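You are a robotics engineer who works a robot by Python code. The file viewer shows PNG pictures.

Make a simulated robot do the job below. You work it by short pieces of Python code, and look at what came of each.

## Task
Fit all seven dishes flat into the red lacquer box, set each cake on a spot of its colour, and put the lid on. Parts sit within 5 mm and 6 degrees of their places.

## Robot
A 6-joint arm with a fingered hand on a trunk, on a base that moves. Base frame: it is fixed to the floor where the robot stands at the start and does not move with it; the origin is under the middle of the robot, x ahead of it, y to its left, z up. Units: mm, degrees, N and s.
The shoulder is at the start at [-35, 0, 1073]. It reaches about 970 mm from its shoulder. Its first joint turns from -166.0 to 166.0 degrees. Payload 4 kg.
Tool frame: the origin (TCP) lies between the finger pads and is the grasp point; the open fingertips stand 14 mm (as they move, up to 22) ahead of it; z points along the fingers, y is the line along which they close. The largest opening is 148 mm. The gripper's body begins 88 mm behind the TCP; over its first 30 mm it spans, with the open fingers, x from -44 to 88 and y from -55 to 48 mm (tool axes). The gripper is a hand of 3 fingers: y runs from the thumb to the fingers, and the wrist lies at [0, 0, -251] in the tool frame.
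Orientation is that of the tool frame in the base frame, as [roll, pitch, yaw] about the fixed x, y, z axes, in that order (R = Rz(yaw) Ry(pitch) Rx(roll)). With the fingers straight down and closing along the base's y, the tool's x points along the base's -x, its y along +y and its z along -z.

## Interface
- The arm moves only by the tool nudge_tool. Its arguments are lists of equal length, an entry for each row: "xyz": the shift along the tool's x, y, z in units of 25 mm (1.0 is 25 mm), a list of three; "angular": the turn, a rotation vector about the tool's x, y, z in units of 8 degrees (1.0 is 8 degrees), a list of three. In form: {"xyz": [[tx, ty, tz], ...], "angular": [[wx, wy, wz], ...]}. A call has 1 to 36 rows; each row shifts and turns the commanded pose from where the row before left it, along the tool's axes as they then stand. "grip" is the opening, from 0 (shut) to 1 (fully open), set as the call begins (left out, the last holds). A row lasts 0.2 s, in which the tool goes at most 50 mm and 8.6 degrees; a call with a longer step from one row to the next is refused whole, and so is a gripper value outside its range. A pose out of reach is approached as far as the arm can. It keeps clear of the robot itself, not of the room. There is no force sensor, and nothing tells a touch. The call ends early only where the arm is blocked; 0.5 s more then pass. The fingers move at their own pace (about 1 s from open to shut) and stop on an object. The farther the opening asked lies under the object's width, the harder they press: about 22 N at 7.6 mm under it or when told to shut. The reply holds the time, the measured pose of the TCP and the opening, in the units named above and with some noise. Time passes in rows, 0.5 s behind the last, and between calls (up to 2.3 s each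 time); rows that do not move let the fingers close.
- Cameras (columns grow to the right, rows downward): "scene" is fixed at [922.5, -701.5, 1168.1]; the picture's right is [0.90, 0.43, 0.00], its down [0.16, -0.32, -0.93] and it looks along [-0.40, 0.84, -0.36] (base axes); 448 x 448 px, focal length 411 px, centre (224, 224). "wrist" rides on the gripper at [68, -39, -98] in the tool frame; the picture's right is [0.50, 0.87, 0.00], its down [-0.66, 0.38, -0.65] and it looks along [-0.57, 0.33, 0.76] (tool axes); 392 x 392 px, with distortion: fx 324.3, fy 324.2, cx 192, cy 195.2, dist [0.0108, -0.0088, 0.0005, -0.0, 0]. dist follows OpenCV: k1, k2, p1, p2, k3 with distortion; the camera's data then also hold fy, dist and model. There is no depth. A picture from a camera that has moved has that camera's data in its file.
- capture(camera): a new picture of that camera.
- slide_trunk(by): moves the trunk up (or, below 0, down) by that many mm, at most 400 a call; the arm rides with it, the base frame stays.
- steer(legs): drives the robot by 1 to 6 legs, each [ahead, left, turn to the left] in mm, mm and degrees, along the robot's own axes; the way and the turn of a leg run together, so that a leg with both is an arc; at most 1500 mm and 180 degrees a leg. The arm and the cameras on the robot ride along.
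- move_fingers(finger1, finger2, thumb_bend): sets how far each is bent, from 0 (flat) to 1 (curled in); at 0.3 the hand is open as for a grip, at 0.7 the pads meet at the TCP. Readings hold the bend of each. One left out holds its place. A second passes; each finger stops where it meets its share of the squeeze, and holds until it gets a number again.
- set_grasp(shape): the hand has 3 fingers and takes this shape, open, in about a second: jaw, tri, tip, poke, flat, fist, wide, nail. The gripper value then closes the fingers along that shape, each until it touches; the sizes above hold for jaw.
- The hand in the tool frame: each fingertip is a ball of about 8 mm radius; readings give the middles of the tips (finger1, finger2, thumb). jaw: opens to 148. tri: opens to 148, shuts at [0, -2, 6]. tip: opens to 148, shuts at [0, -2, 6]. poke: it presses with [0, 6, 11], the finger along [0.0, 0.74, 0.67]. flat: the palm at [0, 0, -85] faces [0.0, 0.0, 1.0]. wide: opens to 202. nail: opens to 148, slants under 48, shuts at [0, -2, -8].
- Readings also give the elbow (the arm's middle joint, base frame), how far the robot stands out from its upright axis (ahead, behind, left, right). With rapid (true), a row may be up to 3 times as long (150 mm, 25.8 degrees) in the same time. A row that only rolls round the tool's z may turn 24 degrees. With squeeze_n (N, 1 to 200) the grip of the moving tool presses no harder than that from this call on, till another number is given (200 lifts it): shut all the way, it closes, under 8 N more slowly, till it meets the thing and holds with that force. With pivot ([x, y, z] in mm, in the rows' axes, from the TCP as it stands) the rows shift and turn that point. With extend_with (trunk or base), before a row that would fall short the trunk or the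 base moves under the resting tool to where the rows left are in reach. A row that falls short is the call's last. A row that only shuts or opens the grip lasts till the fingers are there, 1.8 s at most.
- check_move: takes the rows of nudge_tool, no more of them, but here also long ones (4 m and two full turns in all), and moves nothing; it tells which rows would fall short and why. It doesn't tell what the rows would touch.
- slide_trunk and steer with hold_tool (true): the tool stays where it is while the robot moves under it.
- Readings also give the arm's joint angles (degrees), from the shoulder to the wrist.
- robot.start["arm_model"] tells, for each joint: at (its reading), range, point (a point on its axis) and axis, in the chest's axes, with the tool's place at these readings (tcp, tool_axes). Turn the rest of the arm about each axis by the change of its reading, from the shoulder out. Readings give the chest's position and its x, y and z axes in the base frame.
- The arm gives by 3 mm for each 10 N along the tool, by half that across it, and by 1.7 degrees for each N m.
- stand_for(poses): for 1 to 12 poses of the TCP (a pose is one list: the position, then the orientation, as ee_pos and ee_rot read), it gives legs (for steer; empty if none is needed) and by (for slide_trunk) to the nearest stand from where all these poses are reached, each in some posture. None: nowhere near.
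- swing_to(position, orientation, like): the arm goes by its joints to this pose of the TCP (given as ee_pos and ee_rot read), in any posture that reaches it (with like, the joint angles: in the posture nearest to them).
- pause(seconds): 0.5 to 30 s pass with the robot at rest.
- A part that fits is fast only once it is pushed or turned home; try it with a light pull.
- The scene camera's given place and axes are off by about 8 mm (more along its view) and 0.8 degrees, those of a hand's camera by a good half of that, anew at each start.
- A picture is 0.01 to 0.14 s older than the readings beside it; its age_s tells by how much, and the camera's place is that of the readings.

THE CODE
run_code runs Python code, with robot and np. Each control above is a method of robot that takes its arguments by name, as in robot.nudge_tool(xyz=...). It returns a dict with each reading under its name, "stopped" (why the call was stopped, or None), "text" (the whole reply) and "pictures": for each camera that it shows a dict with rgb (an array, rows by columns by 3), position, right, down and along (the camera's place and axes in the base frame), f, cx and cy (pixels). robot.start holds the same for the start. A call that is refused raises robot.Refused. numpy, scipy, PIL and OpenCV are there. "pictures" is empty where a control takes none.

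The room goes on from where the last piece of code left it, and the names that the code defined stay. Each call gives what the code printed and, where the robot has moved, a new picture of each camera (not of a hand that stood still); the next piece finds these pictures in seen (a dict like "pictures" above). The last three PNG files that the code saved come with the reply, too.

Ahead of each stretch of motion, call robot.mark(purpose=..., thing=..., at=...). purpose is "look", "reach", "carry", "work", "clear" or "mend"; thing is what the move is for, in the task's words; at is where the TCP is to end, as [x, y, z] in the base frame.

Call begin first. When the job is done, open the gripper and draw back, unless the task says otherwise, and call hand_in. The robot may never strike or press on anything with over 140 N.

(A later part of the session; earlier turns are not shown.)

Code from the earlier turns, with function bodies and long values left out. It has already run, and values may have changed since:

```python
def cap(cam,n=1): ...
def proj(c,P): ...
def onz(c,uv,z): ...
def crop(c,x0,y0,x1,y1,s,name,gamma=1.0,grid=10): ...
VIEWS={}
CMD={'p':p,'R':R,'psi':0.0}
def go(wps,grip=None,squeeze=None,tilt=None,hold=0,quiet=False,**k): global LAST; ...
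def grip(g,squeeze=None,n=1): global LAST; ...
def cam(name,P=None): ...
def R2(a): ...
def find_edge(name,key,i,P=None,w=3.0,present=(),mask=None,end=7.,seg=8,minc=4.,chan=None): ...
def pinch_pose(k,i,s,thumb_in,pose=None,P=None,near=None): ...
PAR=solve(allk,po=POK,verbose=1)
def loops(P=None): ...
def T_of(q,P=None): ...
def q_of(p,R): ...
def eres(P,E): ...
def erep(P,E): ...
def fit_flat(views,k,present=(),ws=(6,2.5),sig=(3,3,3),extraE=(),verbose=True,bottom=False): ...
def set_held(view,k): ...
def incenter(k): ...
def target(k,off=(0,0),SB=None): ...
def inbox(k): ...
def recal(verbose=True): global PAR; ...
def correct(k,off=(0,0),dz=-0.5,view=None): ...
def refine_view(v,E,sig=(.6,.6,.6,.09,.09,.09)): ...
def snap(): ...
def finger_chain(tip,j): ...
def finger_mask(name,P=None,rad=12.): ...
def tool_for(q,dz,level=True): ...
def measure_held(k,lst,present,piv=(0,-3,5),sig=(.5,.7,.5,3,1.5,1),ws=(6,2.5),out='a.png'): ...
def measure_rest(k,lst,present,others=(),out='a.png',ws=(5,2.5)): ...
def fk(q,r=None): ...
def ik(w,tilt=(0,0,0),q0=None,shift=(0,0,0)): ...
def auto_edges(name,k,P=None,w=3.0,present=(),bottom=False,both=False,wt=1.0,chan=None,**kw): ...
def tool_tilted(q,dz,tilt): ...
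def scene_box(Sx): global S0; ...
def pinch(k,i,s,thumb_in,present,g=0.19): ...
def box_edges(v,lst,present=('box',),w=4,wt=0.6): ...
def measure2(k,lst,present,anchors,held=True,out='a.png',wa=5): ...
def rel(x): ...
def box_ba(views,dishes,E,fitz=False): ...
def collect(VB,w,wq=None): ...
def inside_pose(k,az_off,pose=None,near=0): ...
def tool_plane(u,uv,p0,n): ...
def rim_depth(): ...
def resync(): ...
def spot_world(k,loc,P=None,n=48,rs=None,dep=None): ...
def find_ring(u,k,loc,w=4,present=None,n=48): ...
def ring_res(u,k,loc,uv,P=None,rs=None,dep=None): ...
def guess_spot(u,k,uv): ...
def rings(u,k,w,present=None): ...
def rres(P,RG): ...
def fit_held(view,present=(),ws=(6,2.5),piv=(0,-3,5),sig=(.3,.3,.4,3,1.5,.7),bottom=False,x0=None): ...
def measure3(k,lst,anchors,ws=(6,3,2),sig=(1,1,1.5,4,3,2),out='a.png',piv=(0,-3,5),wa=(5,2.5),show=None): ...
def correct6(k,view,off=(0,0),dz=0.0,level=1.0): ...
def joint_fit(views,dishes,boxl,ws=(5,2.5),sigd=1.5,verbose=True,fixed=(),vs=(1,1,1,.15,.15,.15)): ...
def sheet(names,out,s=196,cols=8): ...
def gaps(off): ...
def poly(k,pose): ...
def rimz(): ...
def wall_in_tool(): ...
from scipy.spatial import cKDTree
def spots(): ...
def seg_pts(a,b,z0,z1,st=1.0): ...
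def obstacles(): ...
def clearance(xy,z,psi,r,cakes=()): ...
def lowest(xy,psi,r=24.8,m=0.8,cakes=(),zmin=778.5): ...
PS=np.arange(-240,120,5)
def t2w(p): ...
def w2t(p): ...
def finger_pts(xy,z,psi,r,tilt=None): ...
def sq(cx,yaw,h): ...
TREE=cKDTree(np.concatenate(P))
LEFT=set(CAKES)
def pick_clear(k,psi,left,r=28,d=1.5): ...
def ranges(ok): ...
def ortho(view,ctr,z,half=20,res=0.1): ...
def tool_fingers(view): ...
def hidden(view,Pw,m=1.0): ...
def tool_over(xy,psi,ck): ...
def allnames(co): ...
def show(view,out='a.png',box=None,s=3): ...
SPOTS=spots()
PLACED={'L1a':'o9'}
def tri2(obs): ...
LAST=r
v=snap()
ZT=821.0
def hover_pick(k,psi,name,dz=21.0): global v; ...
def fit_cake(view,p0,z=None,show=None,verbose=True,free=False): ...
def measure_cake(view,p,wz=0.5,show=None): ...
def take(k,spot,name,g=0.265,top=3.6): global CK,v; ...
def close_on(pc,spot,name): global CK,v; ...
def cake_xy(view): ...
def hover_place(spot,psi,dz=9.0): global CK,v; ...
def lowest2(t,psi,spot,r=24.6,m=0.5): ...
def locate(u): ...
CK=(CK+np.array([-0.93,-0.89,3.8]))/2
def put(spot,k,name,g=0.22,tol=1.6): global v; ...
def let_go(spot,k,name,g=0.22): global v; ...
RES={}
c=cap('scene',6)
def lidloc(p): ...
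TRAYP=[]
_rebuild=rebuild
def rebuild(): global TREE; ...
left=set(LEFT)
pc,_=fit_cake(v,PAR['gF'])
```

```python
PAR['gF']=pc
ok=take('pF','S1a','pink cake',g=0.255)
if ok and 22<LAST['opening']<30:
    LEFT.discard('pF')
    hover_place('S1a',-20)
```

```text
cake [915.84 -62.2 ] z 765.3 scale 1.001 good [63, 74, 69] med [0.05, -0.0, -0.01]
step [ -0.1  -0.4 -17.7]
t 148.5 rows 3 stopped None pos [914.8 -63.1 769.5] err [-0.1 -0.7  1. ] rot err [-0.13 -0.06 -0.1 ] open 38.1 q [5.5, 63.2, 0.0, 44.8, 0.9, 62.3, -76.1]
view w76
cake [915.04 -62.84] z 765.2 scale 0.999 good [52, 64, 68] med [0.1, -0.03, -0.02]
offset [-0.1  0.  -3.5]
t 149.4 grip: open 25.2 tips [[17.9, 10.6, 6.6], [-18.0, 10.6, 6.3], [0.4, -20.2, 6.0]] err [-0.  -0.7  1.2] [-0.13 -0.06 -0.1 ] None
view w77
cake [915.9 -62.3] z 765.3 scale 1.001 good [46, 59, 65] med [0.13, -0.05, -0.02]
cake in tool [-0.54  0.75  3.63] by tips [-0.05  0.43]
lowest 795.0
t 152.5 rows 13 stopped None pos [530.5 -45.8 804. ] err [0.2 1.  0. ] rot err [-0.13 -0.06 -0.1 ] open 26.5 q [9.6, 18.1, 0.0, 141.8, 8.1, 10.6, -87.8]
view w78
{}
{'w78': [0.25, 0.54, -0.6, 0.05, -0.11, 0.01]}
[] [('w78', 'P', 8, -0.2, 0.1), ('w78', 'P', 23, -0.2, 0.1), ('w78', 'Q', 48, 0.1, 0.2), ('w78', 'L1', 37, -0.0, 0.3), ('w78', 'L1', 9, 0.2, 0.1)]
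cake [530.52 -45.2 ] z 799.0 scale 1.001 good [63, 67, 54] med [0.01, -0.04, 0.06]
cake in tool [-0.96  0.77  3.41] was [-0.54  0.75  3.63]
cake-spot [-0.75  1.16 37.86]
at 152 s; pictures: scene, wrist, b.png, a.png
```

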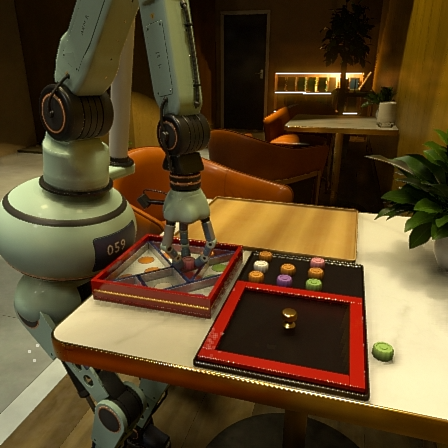

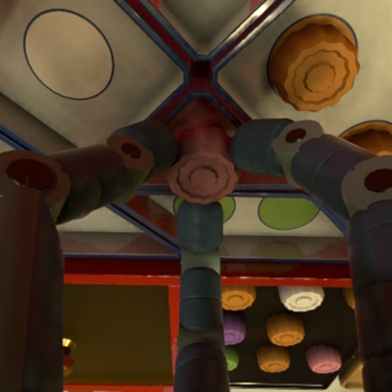

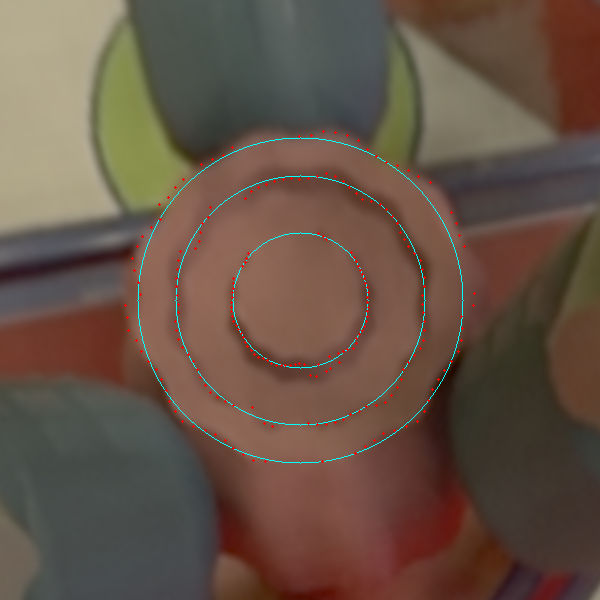

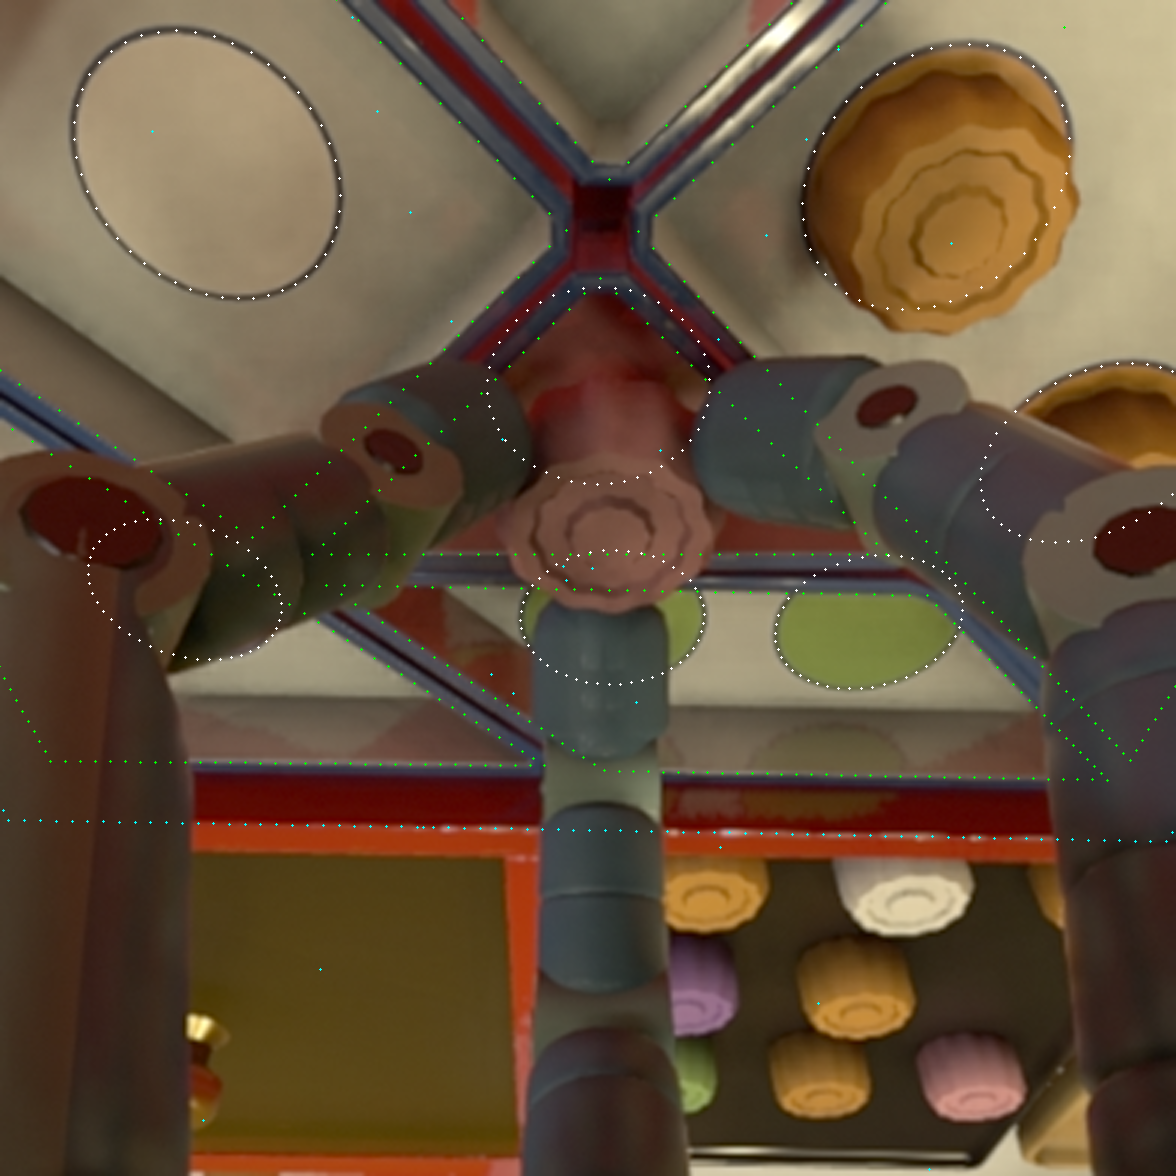

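```python
put('S1a','pF','pink cake')
```

```text
step [ 0.8 -1.2 -7.4] to 795.0
t 153.4 rows 3 stopped None pos [529.9 -47.5 796.5] err [-1.2  0.5 -0.1] rot err [-0.13 -0.06 -0.1 ] open 26.5 q [9.8, 19.5, 0.0, 141.5, 9.2, 9.6, -89.1]
view w79
{}
{'w79': [0.3, 1.34, -0.52, 0.1, -0.15, -0.03]}
[] [('w79', 'P', 9, -0.2, 0.1), ('w79', 'P', 24, -0.2, 0.2), ('w79', 'Q', 48, 0.1, 0.2), ('w79', 'L1', 35, 0.0, 0.3), ('w79', 'L1', 6, 0.2, 0.1)]
cake-spot [-0.02 -0.22 31.02] tool z 795.5
t 154.3 grip: open 31.5 tips [[21.3, 12.7, 5.5], [-20.4, 11.9, 5.5], [0.5, -22.8, 6.2]] err [-1.1  0.4  0.1] [-0.13 -0.06 -0.1 ] None
view w80
{}
{'w80': [0.4, 1.36, -0.53, 0.09, -0.19, -0.0]}
[('w80', 'M.ot', 1, 15, 0.8, 0.2)] [('w80', 'M', 6, -0.4, 0.0), ('w80', 'P', 10, 0.0, 0.1), ('w80', 'P', 26, -0.2, 0.1), ('w80', 'Q', 48, 0.0, 0.1), ('w80', 'L1', 36, 0.0, 0.3), ('w80', 'L1', 5, 0.2, 0.1)]
cake [533.26 -45.4 ] z 776.6 scale 1.003 good [68, 81, 53] med [-0.03, -0.05, 0.06]
RESULT S1a [2.19 0.9 ]
at 154 s; pictures: scene, wrist, b.png, a.png
```

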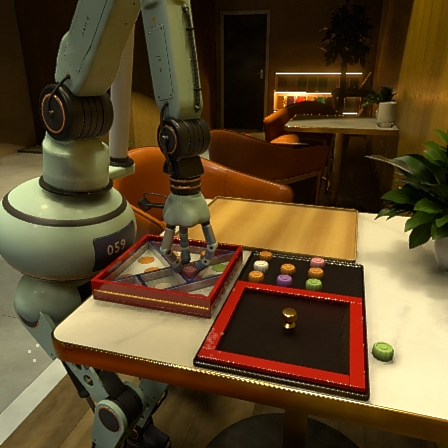

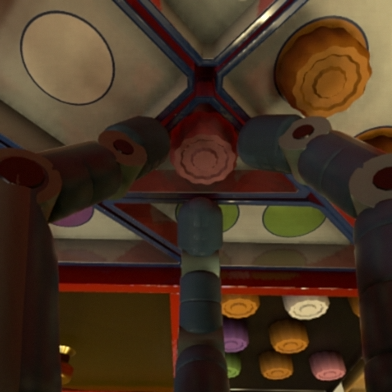

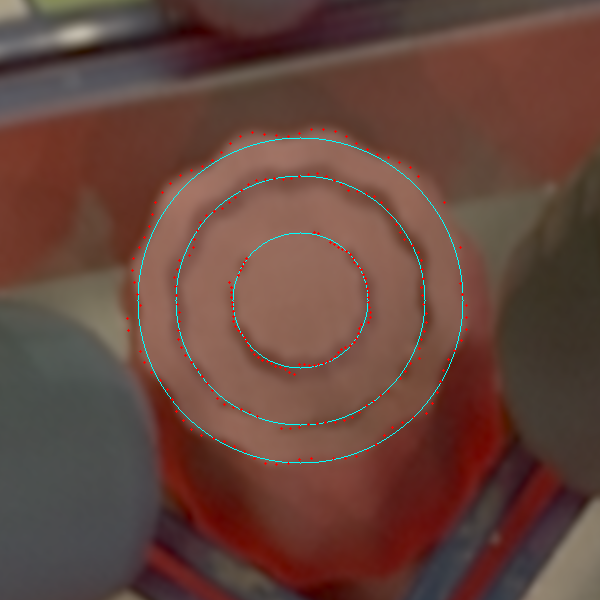

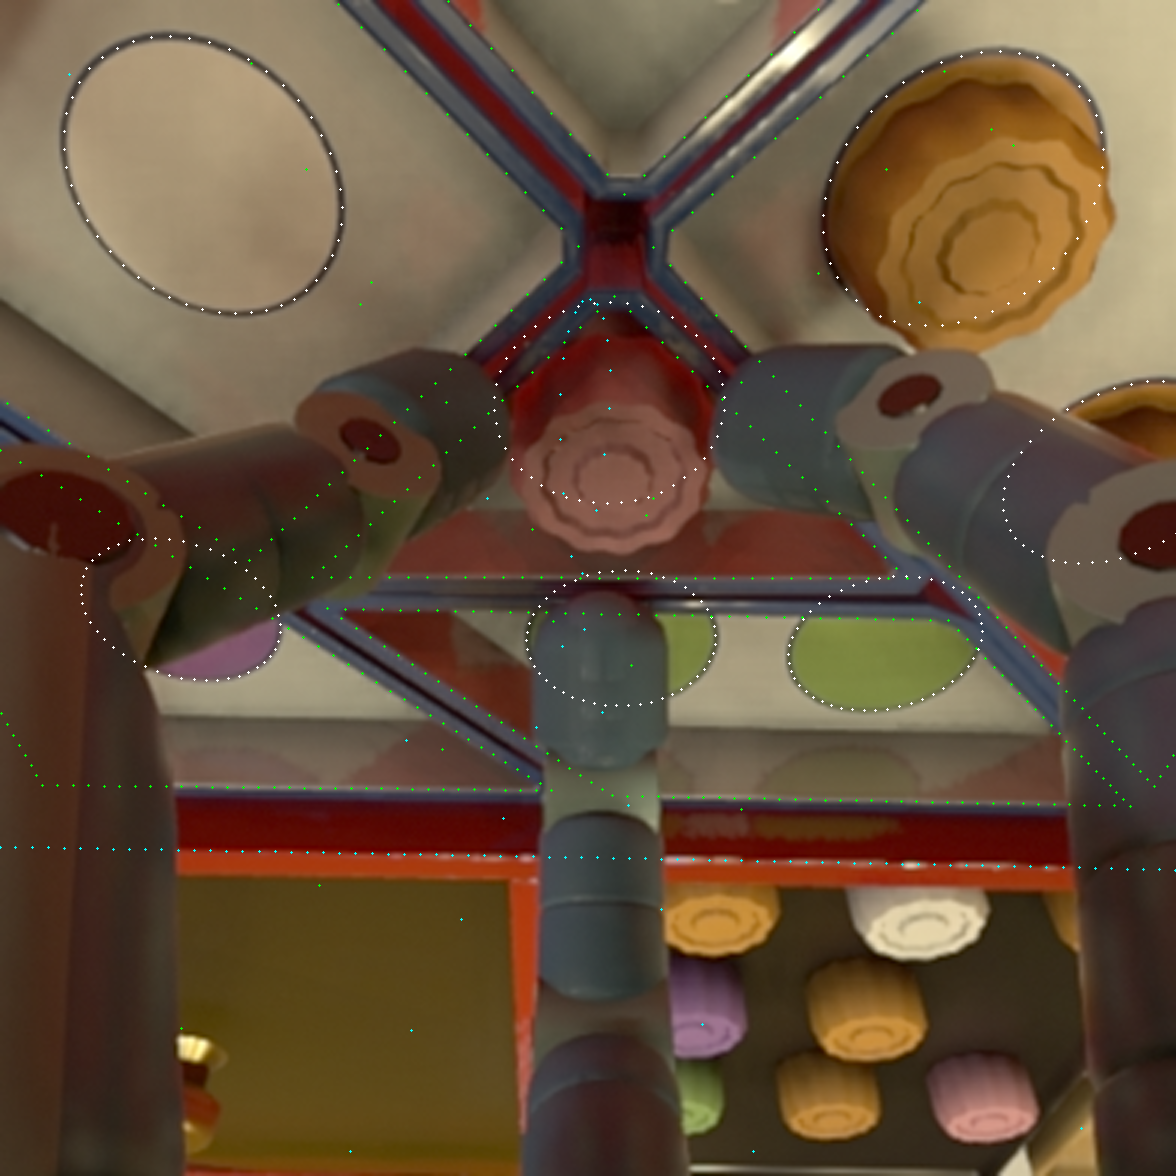

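```python
hover_pick('gF',-20,'green cake')
c=cam(v)
print('cake a,b',lidloc(PAR['gF']))
crop(VIEWS[v],100,20,300,220,6,'a.png',gamma=0.55)
for o in (0,0.7,1.5):
    xy_=PAR['gF'][:2]+o*np.array([0.987,0.163])
    print(o,[round(clearance(xy_,PAR['gF'][2]+3.8,-20,r_),1) for r_ in (21,24.5,26)])
```

```text
t 157.3 rows 13 stopped None pos [ 919.  -119.   786.4] err [-0.6  1.7  0.2] rot err [-0.09  0.03 -0.1 ] open 31.7 q [10.1, 65.4, 0.0, 37.5, 1.7, 67.7, -80.9]
view w81
cake [ 918.91 -120.45] z 765.2 scale 1.003 good [56, 78, 63] med [0.09, -0.01, -0.02]
moved [-0.7  0.2  0. ] offset [ -0.5  -1.3 -21.4]
cake a,b [148.00170004 -19.0664345 ]
0 [np.float64(2.8), np.float64(1.4), np.float64(0.8)]
0.7 [np.float64(3.4), np.float64(2.0), np.float64(1.4)]
1.5 [np.float64(4.1), np.float64(2.6), np.float64(2.0)]
at 157 s; pictures: scene, wrist, b.png, a.png
```

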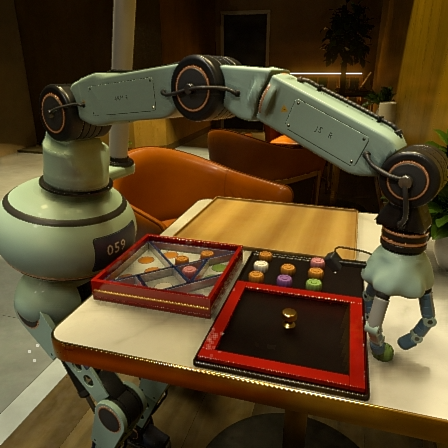

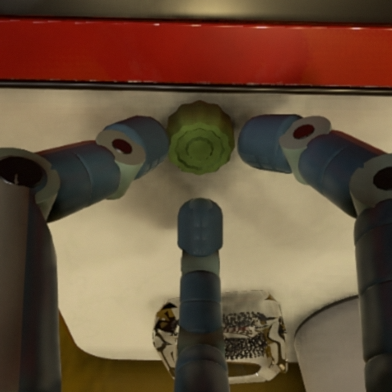

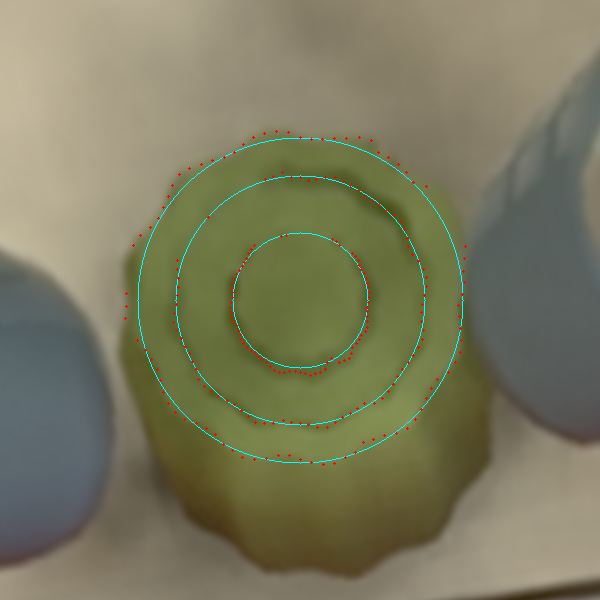

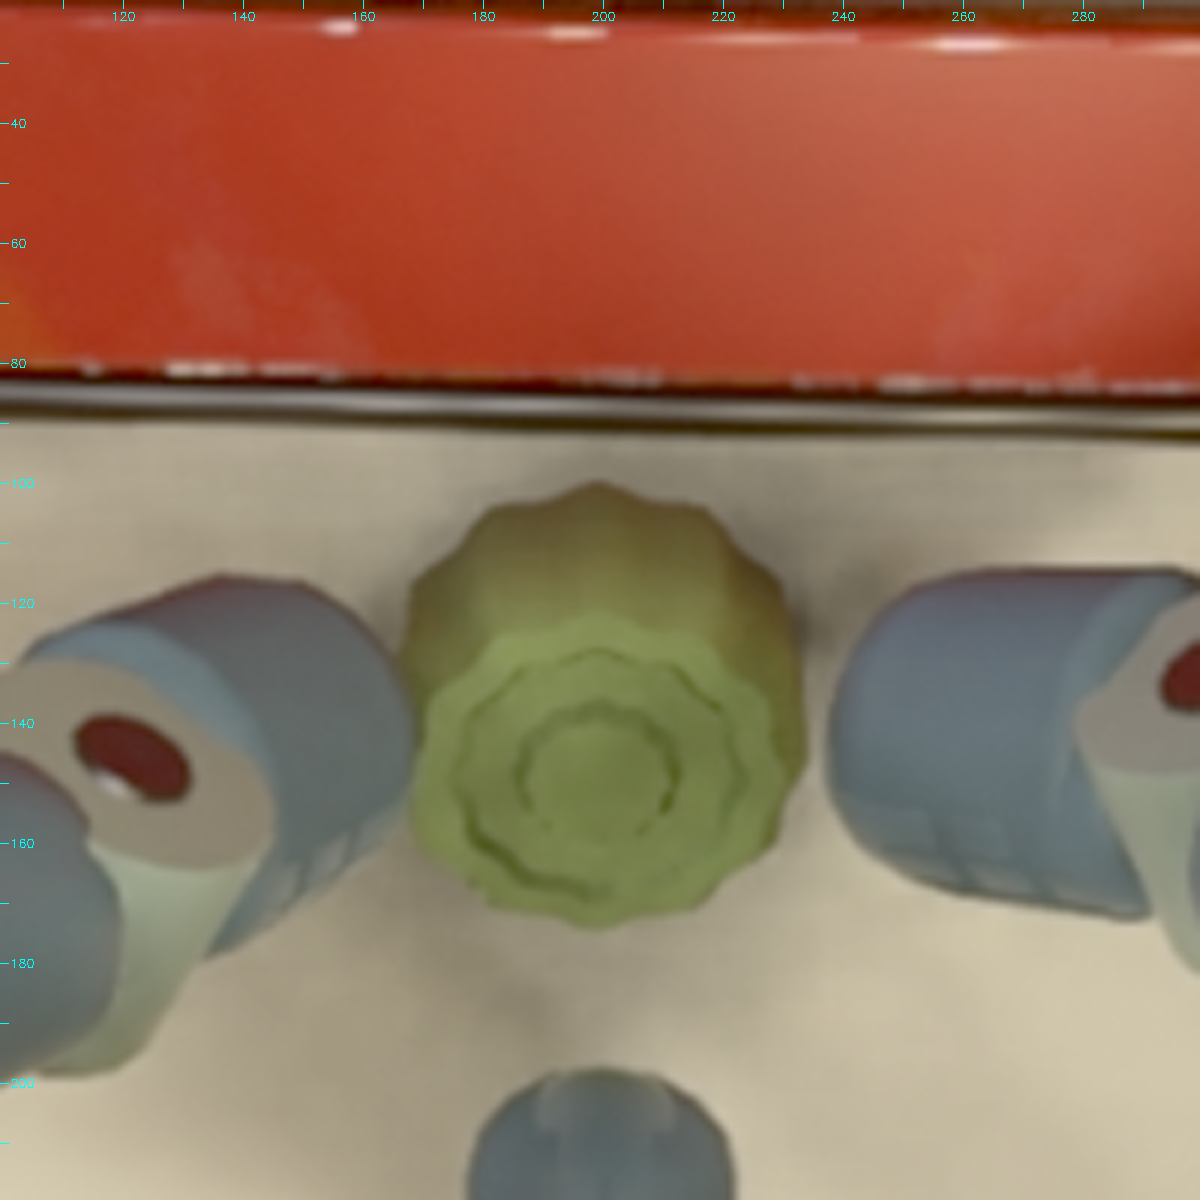

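```python
def take(k,spot,name,g=0.255,top=3.7,off=(0,0)):
    global v,CK
    c=cam(v); pc=measure_cake(v,PAR[k]); d=pc-c['toolp']+np.r_[off,top]; print('step',np.round(d,1))
    n_=CMD['p']+d
    go([(n_[0],n_[1],n_[2]+10,CMD['psi']),(n_[0],n_[1],n_[2],CMD['psi'])],grip=g,rad=4,vmax=14)
    v=snap(); pc=measure_cake(v,pc); c=cam(v); o=pc-c['toolp']; print('offset',np.round(o,1))
    if np.hypot(*o[:2])>3 or not(-5.2<o[2]<-1.5): print('CHECK before closing'); return False
    return close_on(pc,spot,name)
ok=take('gF','Pa','green cake',g=0.245,off=(0.9,0.15))
if ok and 22<LAST['opening']<30:
    LEFT.discard('gF')
    hover_place('Pa',-80)
```

```text
cake [ 918.77 -120.49] z 765.4 scale 1.002 good [55, 78, 65] med [0.1, -0.02, -0.02]
step [  0.3  -1.2 -17.5]
t 158.3 rows 3 stopped None pos [ 920.1 -121.6  768.8] err [0.2 0.2 0.1] rot err [-0.13 -0.06 -0.1 ] open 35.4 q [10.1, 67.4, 0.0, 36.2, 1.7, 66.8, -81.0]
view w82
cake [ 918.25 -119.82] z 765.1 scale 0.996 good [48, 81, 66] med [0.09, 0.01, -0.04]
offset [-1.9  0.3 -3. ]
t 159.2 grip: open 27.2 tips [[19.3, 12.0, 6.2], [-17.1, 10.1, 6.4], [-0.1, -22.1, 5.8]] err [0.2 0.2 0.2] [-0.13 -0.06 -0.1 ] None
view w83
cake [ 919.36 -119.8 ] z 765.0 scale 0.999 good [49, 61, 60] med [0.11, 0.01, -0.02]
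cake in tool [ 0.81 -0.01  3.18] by tips [ 1.65 -0.54]
lowest 795.0
t 162.1 rows 12 stopped None pos [580.6 -35.1 805.6] err [ 0.3 -0.5  1.6] rot err [-0.2  -0.03 -0.  ] open 25.5 q [6.4, 20.8, 0.0, 133.0, 3.0, 16.6, -19.5]
view w84
{}
{'w84': [-1.39, 0.49, -0.98, 0.04, -0.2, 0.22]}
[('w84', 'box.it', 1, 20, -0.5, 0.9), ('w84', 'box.ot', 1, 14, 1.2, 0.1)] [('w84', 'M', 33, -0.5, 0.2), ('w84', 'P', 21, 0.2, 0.1), ('w84', 'P', 31, 0.0, 0.1), ('w84', 'S1', 28, 0.2, 0.6), ('w84', 'Q', 9, 0.0, 0.1)]
cake [579.96 -33.16] z 801.5 scale 1.002 good [57, 77, 37] med [0.06, -0.01, -0.05]
cake in tool [ 0.58 -0.16  3.  ] was [ 0.81 -0.01  3.18]
cake-spot [-0.14  0.76 40.38]
at 162 s; pictures: scene, wrist, b.png, a.png
```

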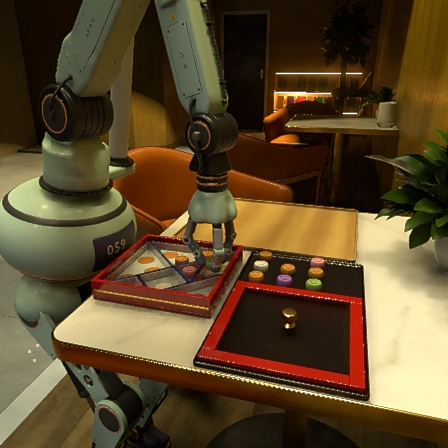

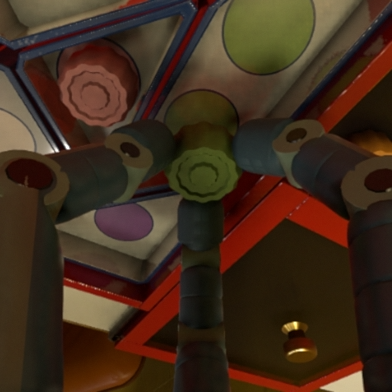

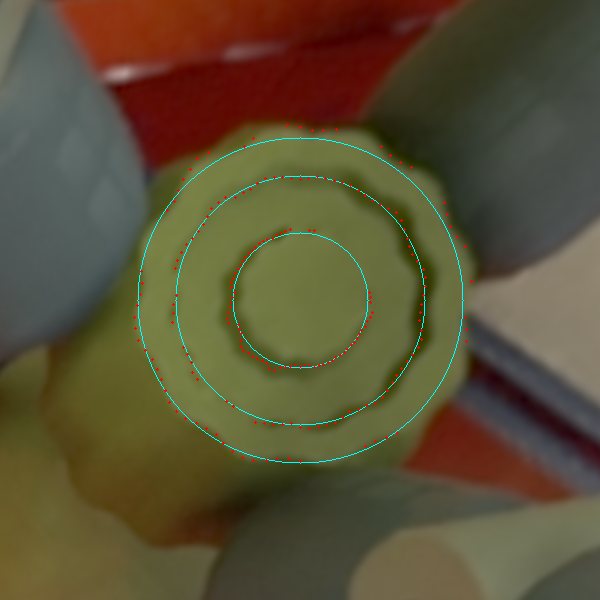

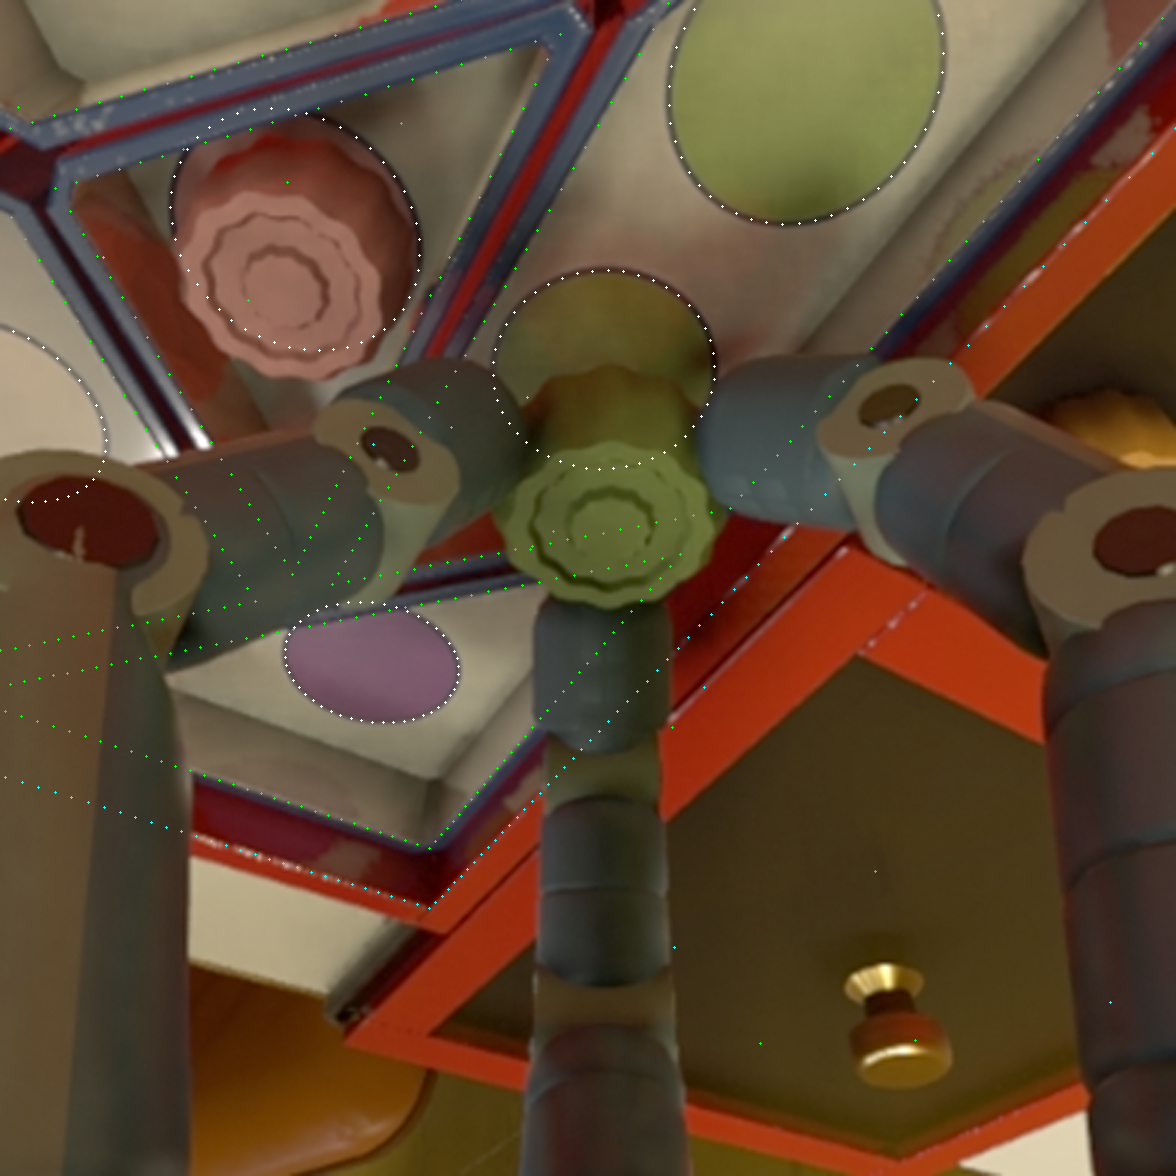

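```python
def put(spot,k,name,g=0.22,tol=1.5,sq_=2):
    global v,CK
    sp=SPOTS[spot][2]; c=cam(v); psi=CMD['psi']
    dxy=(sp-cake_xy(v))[:2]; t=c['toolp'][:2]+dxy
    zl=lowest2(t,psi,spot); d=np.r_[dxy,zl-c['toolp'][2]]; print('step',np.round(d,1),'to',zl)
    n_=CMD['p']+d
    go([(n_[0],n_[1],n_[2]-0.55*d[2],psi),(n_[0],n_[1],n_[2],psi)],rad=2,vmax=7,squeeze=sq_)
    v=snap(); locate(v); c=cam(v)
    pc=measure_cake(v,cake_xy(v)); ck=c['toolR'].T@(pc-c['toolp']); print('cake in tool',np.round(ck,2),'was',np.round(CK,2)); CK=(ck+CK)/2 if np.linalg.norm(ck-CK)<1 else ck
    e=cake_xy(v)-sp; print('cake-spot',np.round(e,2),'tool z',round(cam(v)['toolp'][2],1))
    if np.hypot(*e[:2])>tol: print('CHECK before opening'); show(v); return False
    return let_go(spot,k,name,g)
def let_go(spot,k,name,g=0.22):
    global v
    sp=SPOTS[spot][2]
    robot.mark(purpose='clear',thing=name,at=[float(CMD['p'][0]),float(CMD['p'][1]),ZT])
    grip(g)
    v=snap(); locate(v)
    pc,sc=fit_cake(v,np.r_[sp[:2],777.0],show='b.png'); print('RESULT',spot,np.round((pc-sp)[:2],2))
    PLACED[spot]=k; LEFT.discard(k); RES[spot]=(pc-sp)[:2]; show(v); return True
pc,_=fit_cake(v,np.r_[SPOTS['S1a'][2][:2]+(2,1),777.0]); print('S1 cake from here',pc-SPOTS['S1a'][2])
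put('Pa','gF','green cake')
```

```text
cake [532.76 -45.64] z 777.0 scale 0.996 good [71, 89, 58] med [0.05, -0.04, 0.04]
S1 cake from here [ 1.69037865  0.66137799 16.01      ]
step [ 0.1 -0.8 -9.5] to 795.0
t 163.4 rows 4 stopped None pos [580.4 -35.6 794.7] err [-0.  -0.3  0.2] rot err [-0.2  -0.03  0.1 ] open 26.2 q [6.4, 22.4, 0.0, 132.9, 3.4, 15.1, -20.1]
view w85
{}
{'w85': [0.79, 0.03, -0.7, 0.03, -0.31, 0.25]}
[('w85', 'box.ot', 1, 12, -1.1, 0.1), ('w85', 'M.ot', 0, 8, 0.7, 0.1)] [('w85', 'M', 33, -0.5, 0.2), ('w85', 'P', 19, 0.2, 0.6), ('w85', 'P', 33, 0.0, 0.1), ('w85', 'S1', 26, 0.2, 0.5), ('w85', 'Q', 4, -0.0, 0.1)]
cake [579.94 -33.84] z 791.4 scale 1.0 good [58, 84, 49] med [0.06, -0.03, -0.02]
cake in tool [ 0.53 -0.32  3.07] was [ 0.7  -0.08  3.09]
cake-spot [-0.11  0.06 30.45] tool z 794.5
t 164.5 grip: open 31.9 tips [[20.6, 11.3, 5.9], [-20.5, 12.4, 5.1], [-0.4, -25.1, 6.4]] err [-0.  -0.2  0.2] [-0.2  -0.03  0.1 ] None
view w86
{}
{'w86': [0.74, -0.06, -0.63, 0.09, -0.37, 0.25]}
[('w86', 'box.it', 1, 25, -0.6, 0.8), ('w86', 'box.ot', 1, 12, -1.0, 0.1), ('w86', 'M.ot', 0, 8, 0.7, 0.1)] [('w86', 'M', 33, -0.4, 0.2), ('w86', 'P', 20, 0.2, 0.6), ('w86', 'P', 33, 0.2, 0.1), ('w86', 'S1', 22, 0.2, 0.4), ('w86', 'Q', 4, 0.2, 0.1)]
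cake [577.48 -31.21] z 777.0 scale 1.003 good [70, 75, 56] med [0.06, -0.06, 0.04]
RESULT Pa [-2.68  2.58]
at 165 s; pictures: scene, wrist, b.png, a.png
```

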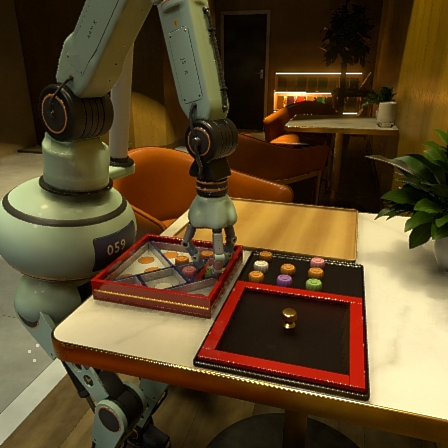

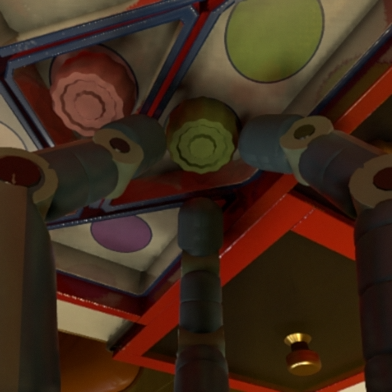

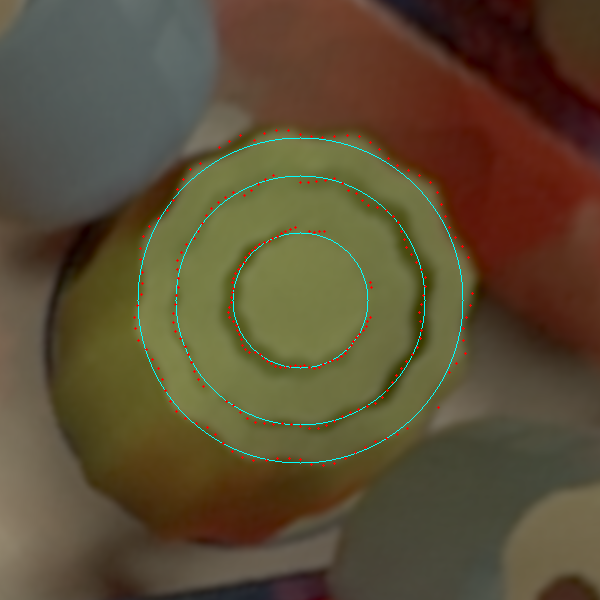

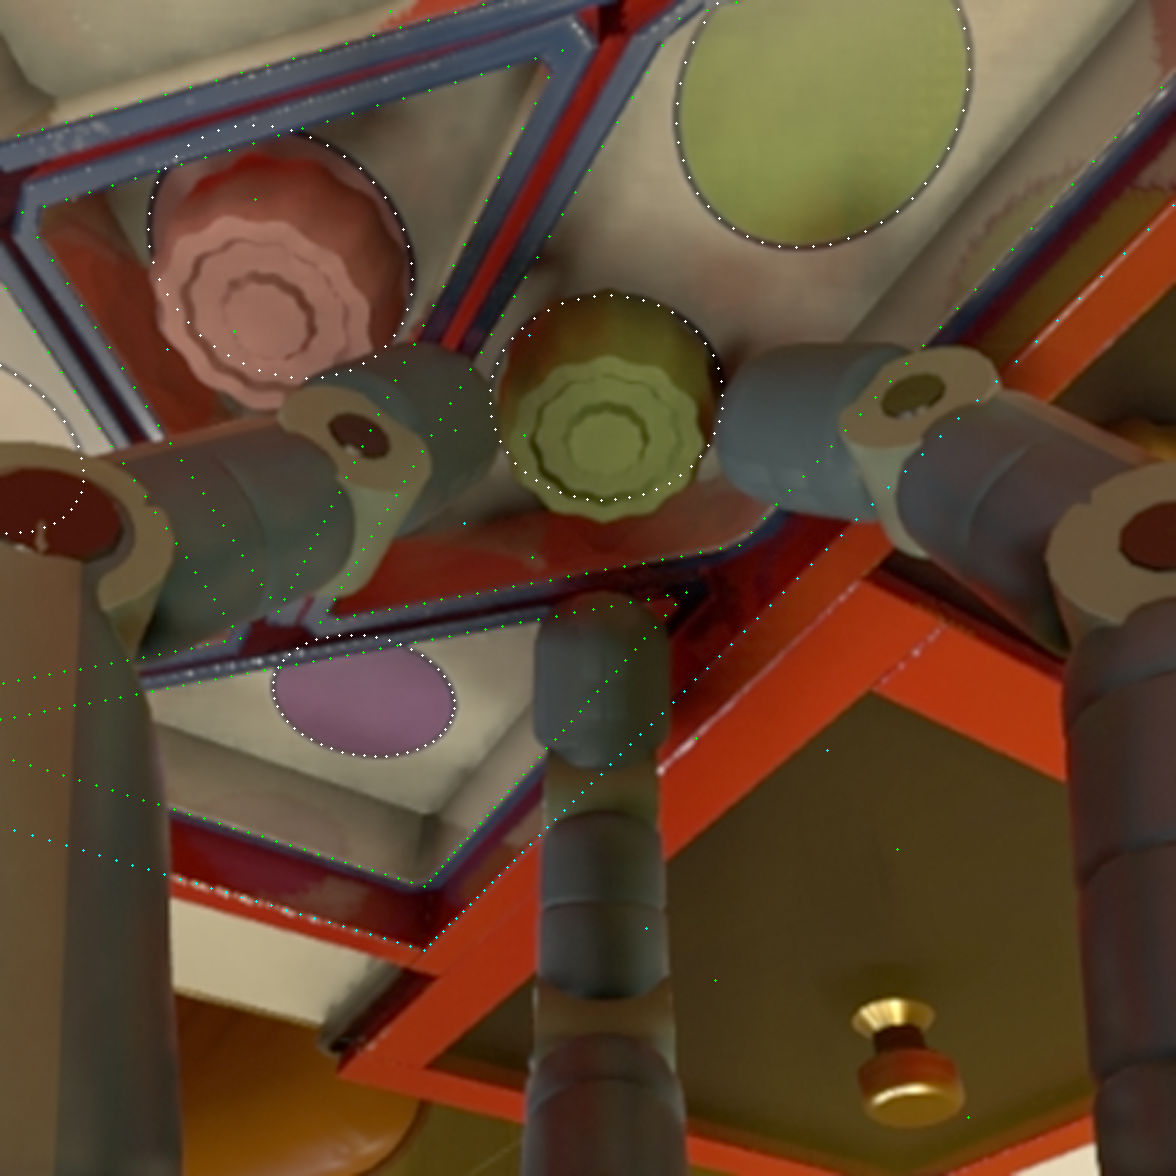

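```python
go([(CMD['p'][0],CMD['p'][1],826,-80),(CMD['p'][0]+45,CMD['p'][1]+25,829,-65)],rad=14)
robot.mark(purpose='reach',thing='pink cake',at=[float(PAR['p1'][0]),float(PAR['p1'][1]),774.0])
r=robot.steer(legs=[[-126,4,0]])
LAST=r; print(r['stopped'],r['ee_pos'],r['robot x, y, heading'])
resync()
v=snap(); locate(v)
for s_ in PLACED:
    sp=SPOTS[s_][2]; u_=proj(cam(v),np.r_[sp[:2],777][None])[0]
    if 20<u_[0]<372 and 20<u_[1]<372:
        pc,_=fit_cake(v,np.r_[sp[:2]+RES.get(s_,np.zeros(2)),777.0]); print(s_,np.round(pc-sp,1))
show(v)
```

```text
t 165.9 rows 5 stopped None pos [626.7 -10.2 829. ] err [1.3 0.1 0. ] rot err [-0.04  0.31  0.1 ] open 31.6 q [2.3, 20.5, 0.0, 124.7, 1.0, 25.3, -28.7]
None [503.0, -4.7, 830.9] [137.3, 10.0, -0.3]
cmd [504.   -5.7 829. ] -64.91 [0.08 0.15]
view w87
{}
{'w87': [1.3, -1.19, -0.18, -0.16, -0.02, 0.12]}
[('w87', 'box.ot', 1, 3, 1.5, 0.2)] [('w87', 'M', 27, -0.8, 0.3), ('w87', 'P', 13, -0.6, 0.4), ('w87', 'S1', 9, 0.0, 0.3), ('w87', 'L1', 39, -0.2, 0.5), ('w87', 'L1', 30, 0.1, 0.3), ('w87', 'L2', 48, -0.0, 0.2)]
cake [491.47  -7.93] z 777.0 scale 0.996 good [82, 88, 52] med [0.02, -0.04, 0.03]
L1a [ 0.6 -1.1 16. ]
cake [529.15  37.85] z 777.0 scale 0.996 good [52, 49, 40] med [0.03, 0.02, -0.06]
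L1c [ 1.1 -0.  16. ]
cake [532.89 -45.66] z 777.0 scale 0.989 good [52, 70, 50] med [-0.0, -0.0, 0.04]
S1a [ 1.8  0.6 16. ]
cake [577.5  -31.07] z 777.0 scale 0.983 good [39, 42, 31] med [0.02, -0.05, 0.13]
Pa [-2.7  2.7 16. ]
at 167 s; pictures: scene, wrist, a.png
```

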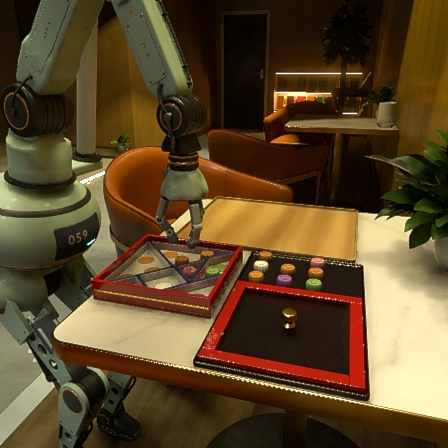

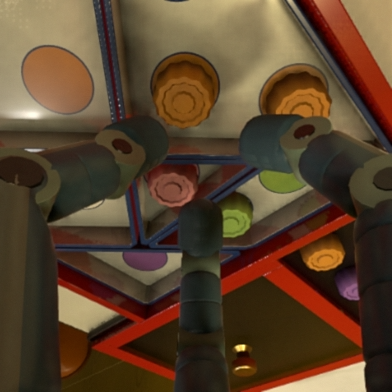

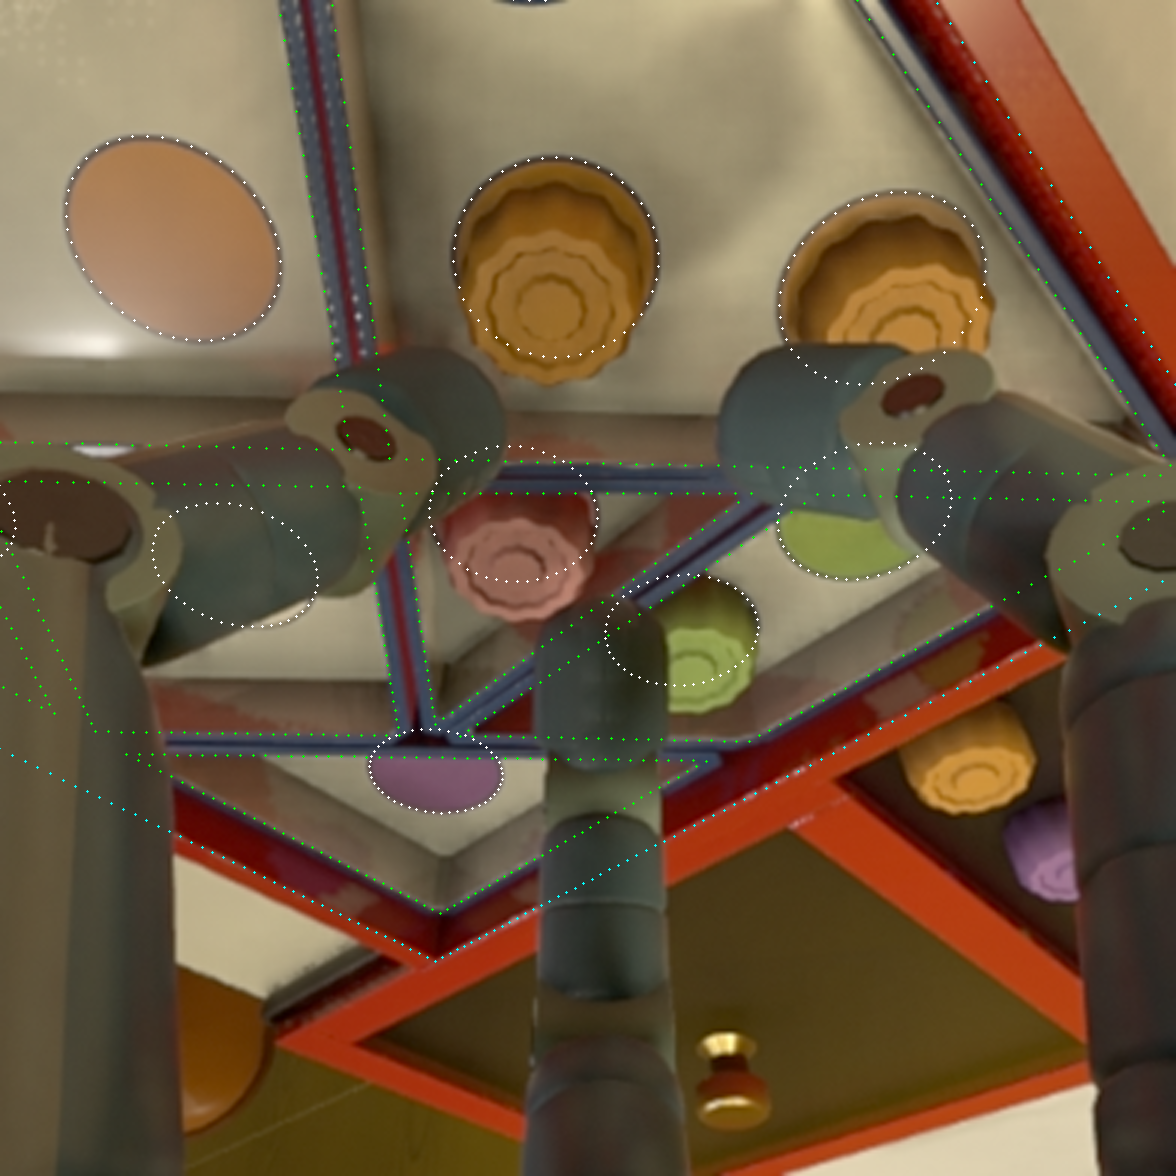

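```python
for s_ in ['S2a','Ma','Qa','L1b','L2a','L2b','L2c','Pb']:
    ps=np.arange(-190,75,3); z=np.array([lowest2(SPOTS[s_][2][:2],p,s_,r=24.3,m=1.0) for p in ps])
    print(s_,[(int(ps[i]),float(z[i])) for i in range(1,len(ps)-1) if z[i]<=z[i-1] and z[i]<z[i+1] and z[i]<z.min()+4.5])
```

```text
S2a [(-169, 802.75), (-49, 802.0), (68, 801.75)]
Ma [(53, 791.25)]
Qa [(-169, 791.0), (-160, 791.75), (-136, 790.25), (-130, 790.75), (-115, 790.5), (-100, 791.75), (-79, 791.0), (-70, 791.75), (-46, 790.25), (-40, 790.75), (-25, 790.5), (-10, 791.75), (11, 791.0), (20, 791.75), (44, 790.25), (50, 790.75), (65, 790.5)]
L1b [(-109, 793.5), (8, 793.25)]
L2a [(-139, 789.5), (-19, 789.5)]
L2b [(-139, 799.5), (-22, 799.25)]
L2c [(-139, 799.75), (-22, 799.75)]
Pb [(-79, 794.75), (44, 795.5)]
at 167 s; pictures: none, as the robot has not moved
```

```python
def lowest2(t,psi,spot,r=24.2,m=0.5):
    cakes=[np.r_[SPOTS[s][2][:2]+RES.get(s,np.zeros(2)),777.0] for s in PLACED]
    z=808.0
    while z>778 and clearance(t,z-0.25,psi,r,cakes)>=(m if z>796.2 or spot in('L2a','Qa','Ma','L1b') else 1.0): z-=0.25
    return z
AIM={s_:np.zeros(2) for s_ in SPOTS}
Rb=R2(PAR['box'][2])
AIM['S2a']=Rb@np.array([0,0.6]); AIM['L2b']=Rb@np.array([0.8,0.2]); AIM['L2c']=Rb@np.array([0.8,0.2]); AIM['L2a']=Rb@np.array([0.4,0.2]); AIM['L1b']=Rb@np.array([0.2,0.5]); AIM['Pb']=Rb@np.array([0,-0.4])
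def hover_place(spot,psi,dz=8.0):
    global v,CK
    sp=SPOTS[spot][2]; t=tool_over(sp[:2]+AIM[spot],psi,CK)
    zl=lowest2(t,psi,spot); print('lowest',zl)
    go([(CMD['p'][0],CMD['p'][1],ZT+2,CMD['psi']),(t[0],t[1],ZT+2,psi),(t[0],t[1],max(zl+dz,802),psi)],rad=20)
    v=snap(); locate(v)
    c=cam(v); pc=measure_cake(v,cake_xy(v),show='b.png'); ck=c['toolR'].T@(pc-c['toolp']); print('cake in tool',np.round(ck,2),'was',np.round(CK,2))
    if np.linalg.norm(ck-CK)<2.0: CK=(CK+ck)/2
    else: print('CHECK: cake moved'); CK=ck
    print('cake-spot',np.round(cake_xy(v)-sp,2)); show(v)
def put(spot,k,name,g=0.215,tol=1.5):
    global v,CK
    sp=SPOTS[spot][2]; c=cam(v); psi=CMD['psi']
    dxy=(sp-cake_xy(v))[:2]+AIM[spot]; t=c['toolp'][:2]+dxy
    zl=lowest2(t,psi,spot); d=np.r_[dxy,zl-c['toolp'][2]]; print('step',np.round(d,1),'to',zl)
    n_=CMD['p']+d
    go([(n_[0],n_[1],n_[2]-0.55*d[2],psi),(n_[0],n_[1],n_[2],psi)],rad=2,vmax=7)
    v=snap(); locate(v); c=cam(v)
    e=cake_xy(v)-sp; cl=clearance(c['toolp'][:2],c['toolp'][2],psi,22.0)
    print('cake-spot',np.round(e,2),'tool z',round(c['toolp'][2],1),'clear',round(cl,1),'tips r',np.round(np.linalg.norm(np.array(LAST['fingertips'])[:,:2],axis=1),1))
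    if np.hypot(*(e[:2]-AIM[spot]/2))>tol or cl<-0.2: print('CHECK before opening'); show(v); return False
    return let_go(spot,k,name,g)
hover_pick('p1',-50,'pink cake')
ok=take('p1','S2a','pink cake')
if ok and 22<LAST['opening']<30:
    LEFT.discard('p1')
    hover_place('S2a',-50)
```

```text
t 169.8 rows 10 stopped None pos [757.2 123.3 790.7] err [-0.   0.1  0.4] rot err [ 0.23  0.19 -0.2 ] open 31.6 q [-10.0, 54.8, 0.0, 59.0, -1.7, 56.7, -29.4]
view w88
cake [758.59 122.43] z 769.3 scale 1.021 good [70, 50, 28] med [-0.03, -0.04, 0.23]
moved [ 1.3 -0.8  0. ] offset [  2.6  -2.1 -21.5]
cake [757.83 122.67] z 770.6 scale 1.016 good [71, 49, 36] med [-0.04, -0.06, 0.15]
step [  1.8  -1.9 -16.6]
t 170.8 rows 3 stopped None pos [758.9 121.7 773.4] err [-0.1  0.4 -0.4] rot err [ 0.22  0.05 -0.2 ] open 37.1 q [-9.7, 56.7, 0.0, 58.1, -1.7, 55.6, -29.6]
view w89
cake [756.88 123.13] z 771.4 scale 1.008 good [57, 47, 66] med [-0.03, -0.07, 0.01]
offset [-0.6  0.5 -3. ]
t 171.9 grip: open 24.7 tips [[17.5, 11.1, 5.7], [-17.5, 10.2, 5.7], [0.5, -20.6, 5.7]] err [-0.3  0.3 -0.5] [ 0.22  0.05 -0.2 ] None
view w90
cake [757.83 122.24] z 771.5 scale 1.001 good [70, 50, 53] med [0.01, 0.0, 0.0]
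cake in tool [-0.64  0.17  2.71] by tips [ 0.27 -0.08]
lowest 798.0
t 175.6 rows 13 stopped None pos [ 457.7 -143.8  807.5] err [0.  1.9 1.5] rot err [ 0.22  0.05 -0.2 ] open 25.5 q [23.8, 23.4, 0.0, 127.3, 11.6, 20.9, -74.5]
view w91
{}
{'w91': [0.62, 0.81, -0.55, 0.0, -0.08, 0.08]}
[('w91', 'M.ot', 1, 8, 0.9, 0.1)] [('w91', 'M', 29, -0.5, 0.2), ('w91', 'Q', 9, 0.5, 0.1), ('w91', 'S2', 9, 0.4, 0.6), ('w91', 'L2', 25, -0.0, 0.1), ('w91', 'L2', 27, -0.0, 0.2)]
cake [ 458.18 -143.53] z 804.1 scale 1.001 good [52, 48, 64] med [0.06, -0.08, -0.01]
cake in tool [-0.65  0.2   2.52] was [-0.64  0.17  2.71]
cake-spot [-0.16  3.13 42.99]
at 176 s; pictures: scene, wrist, b.png, a.png
```

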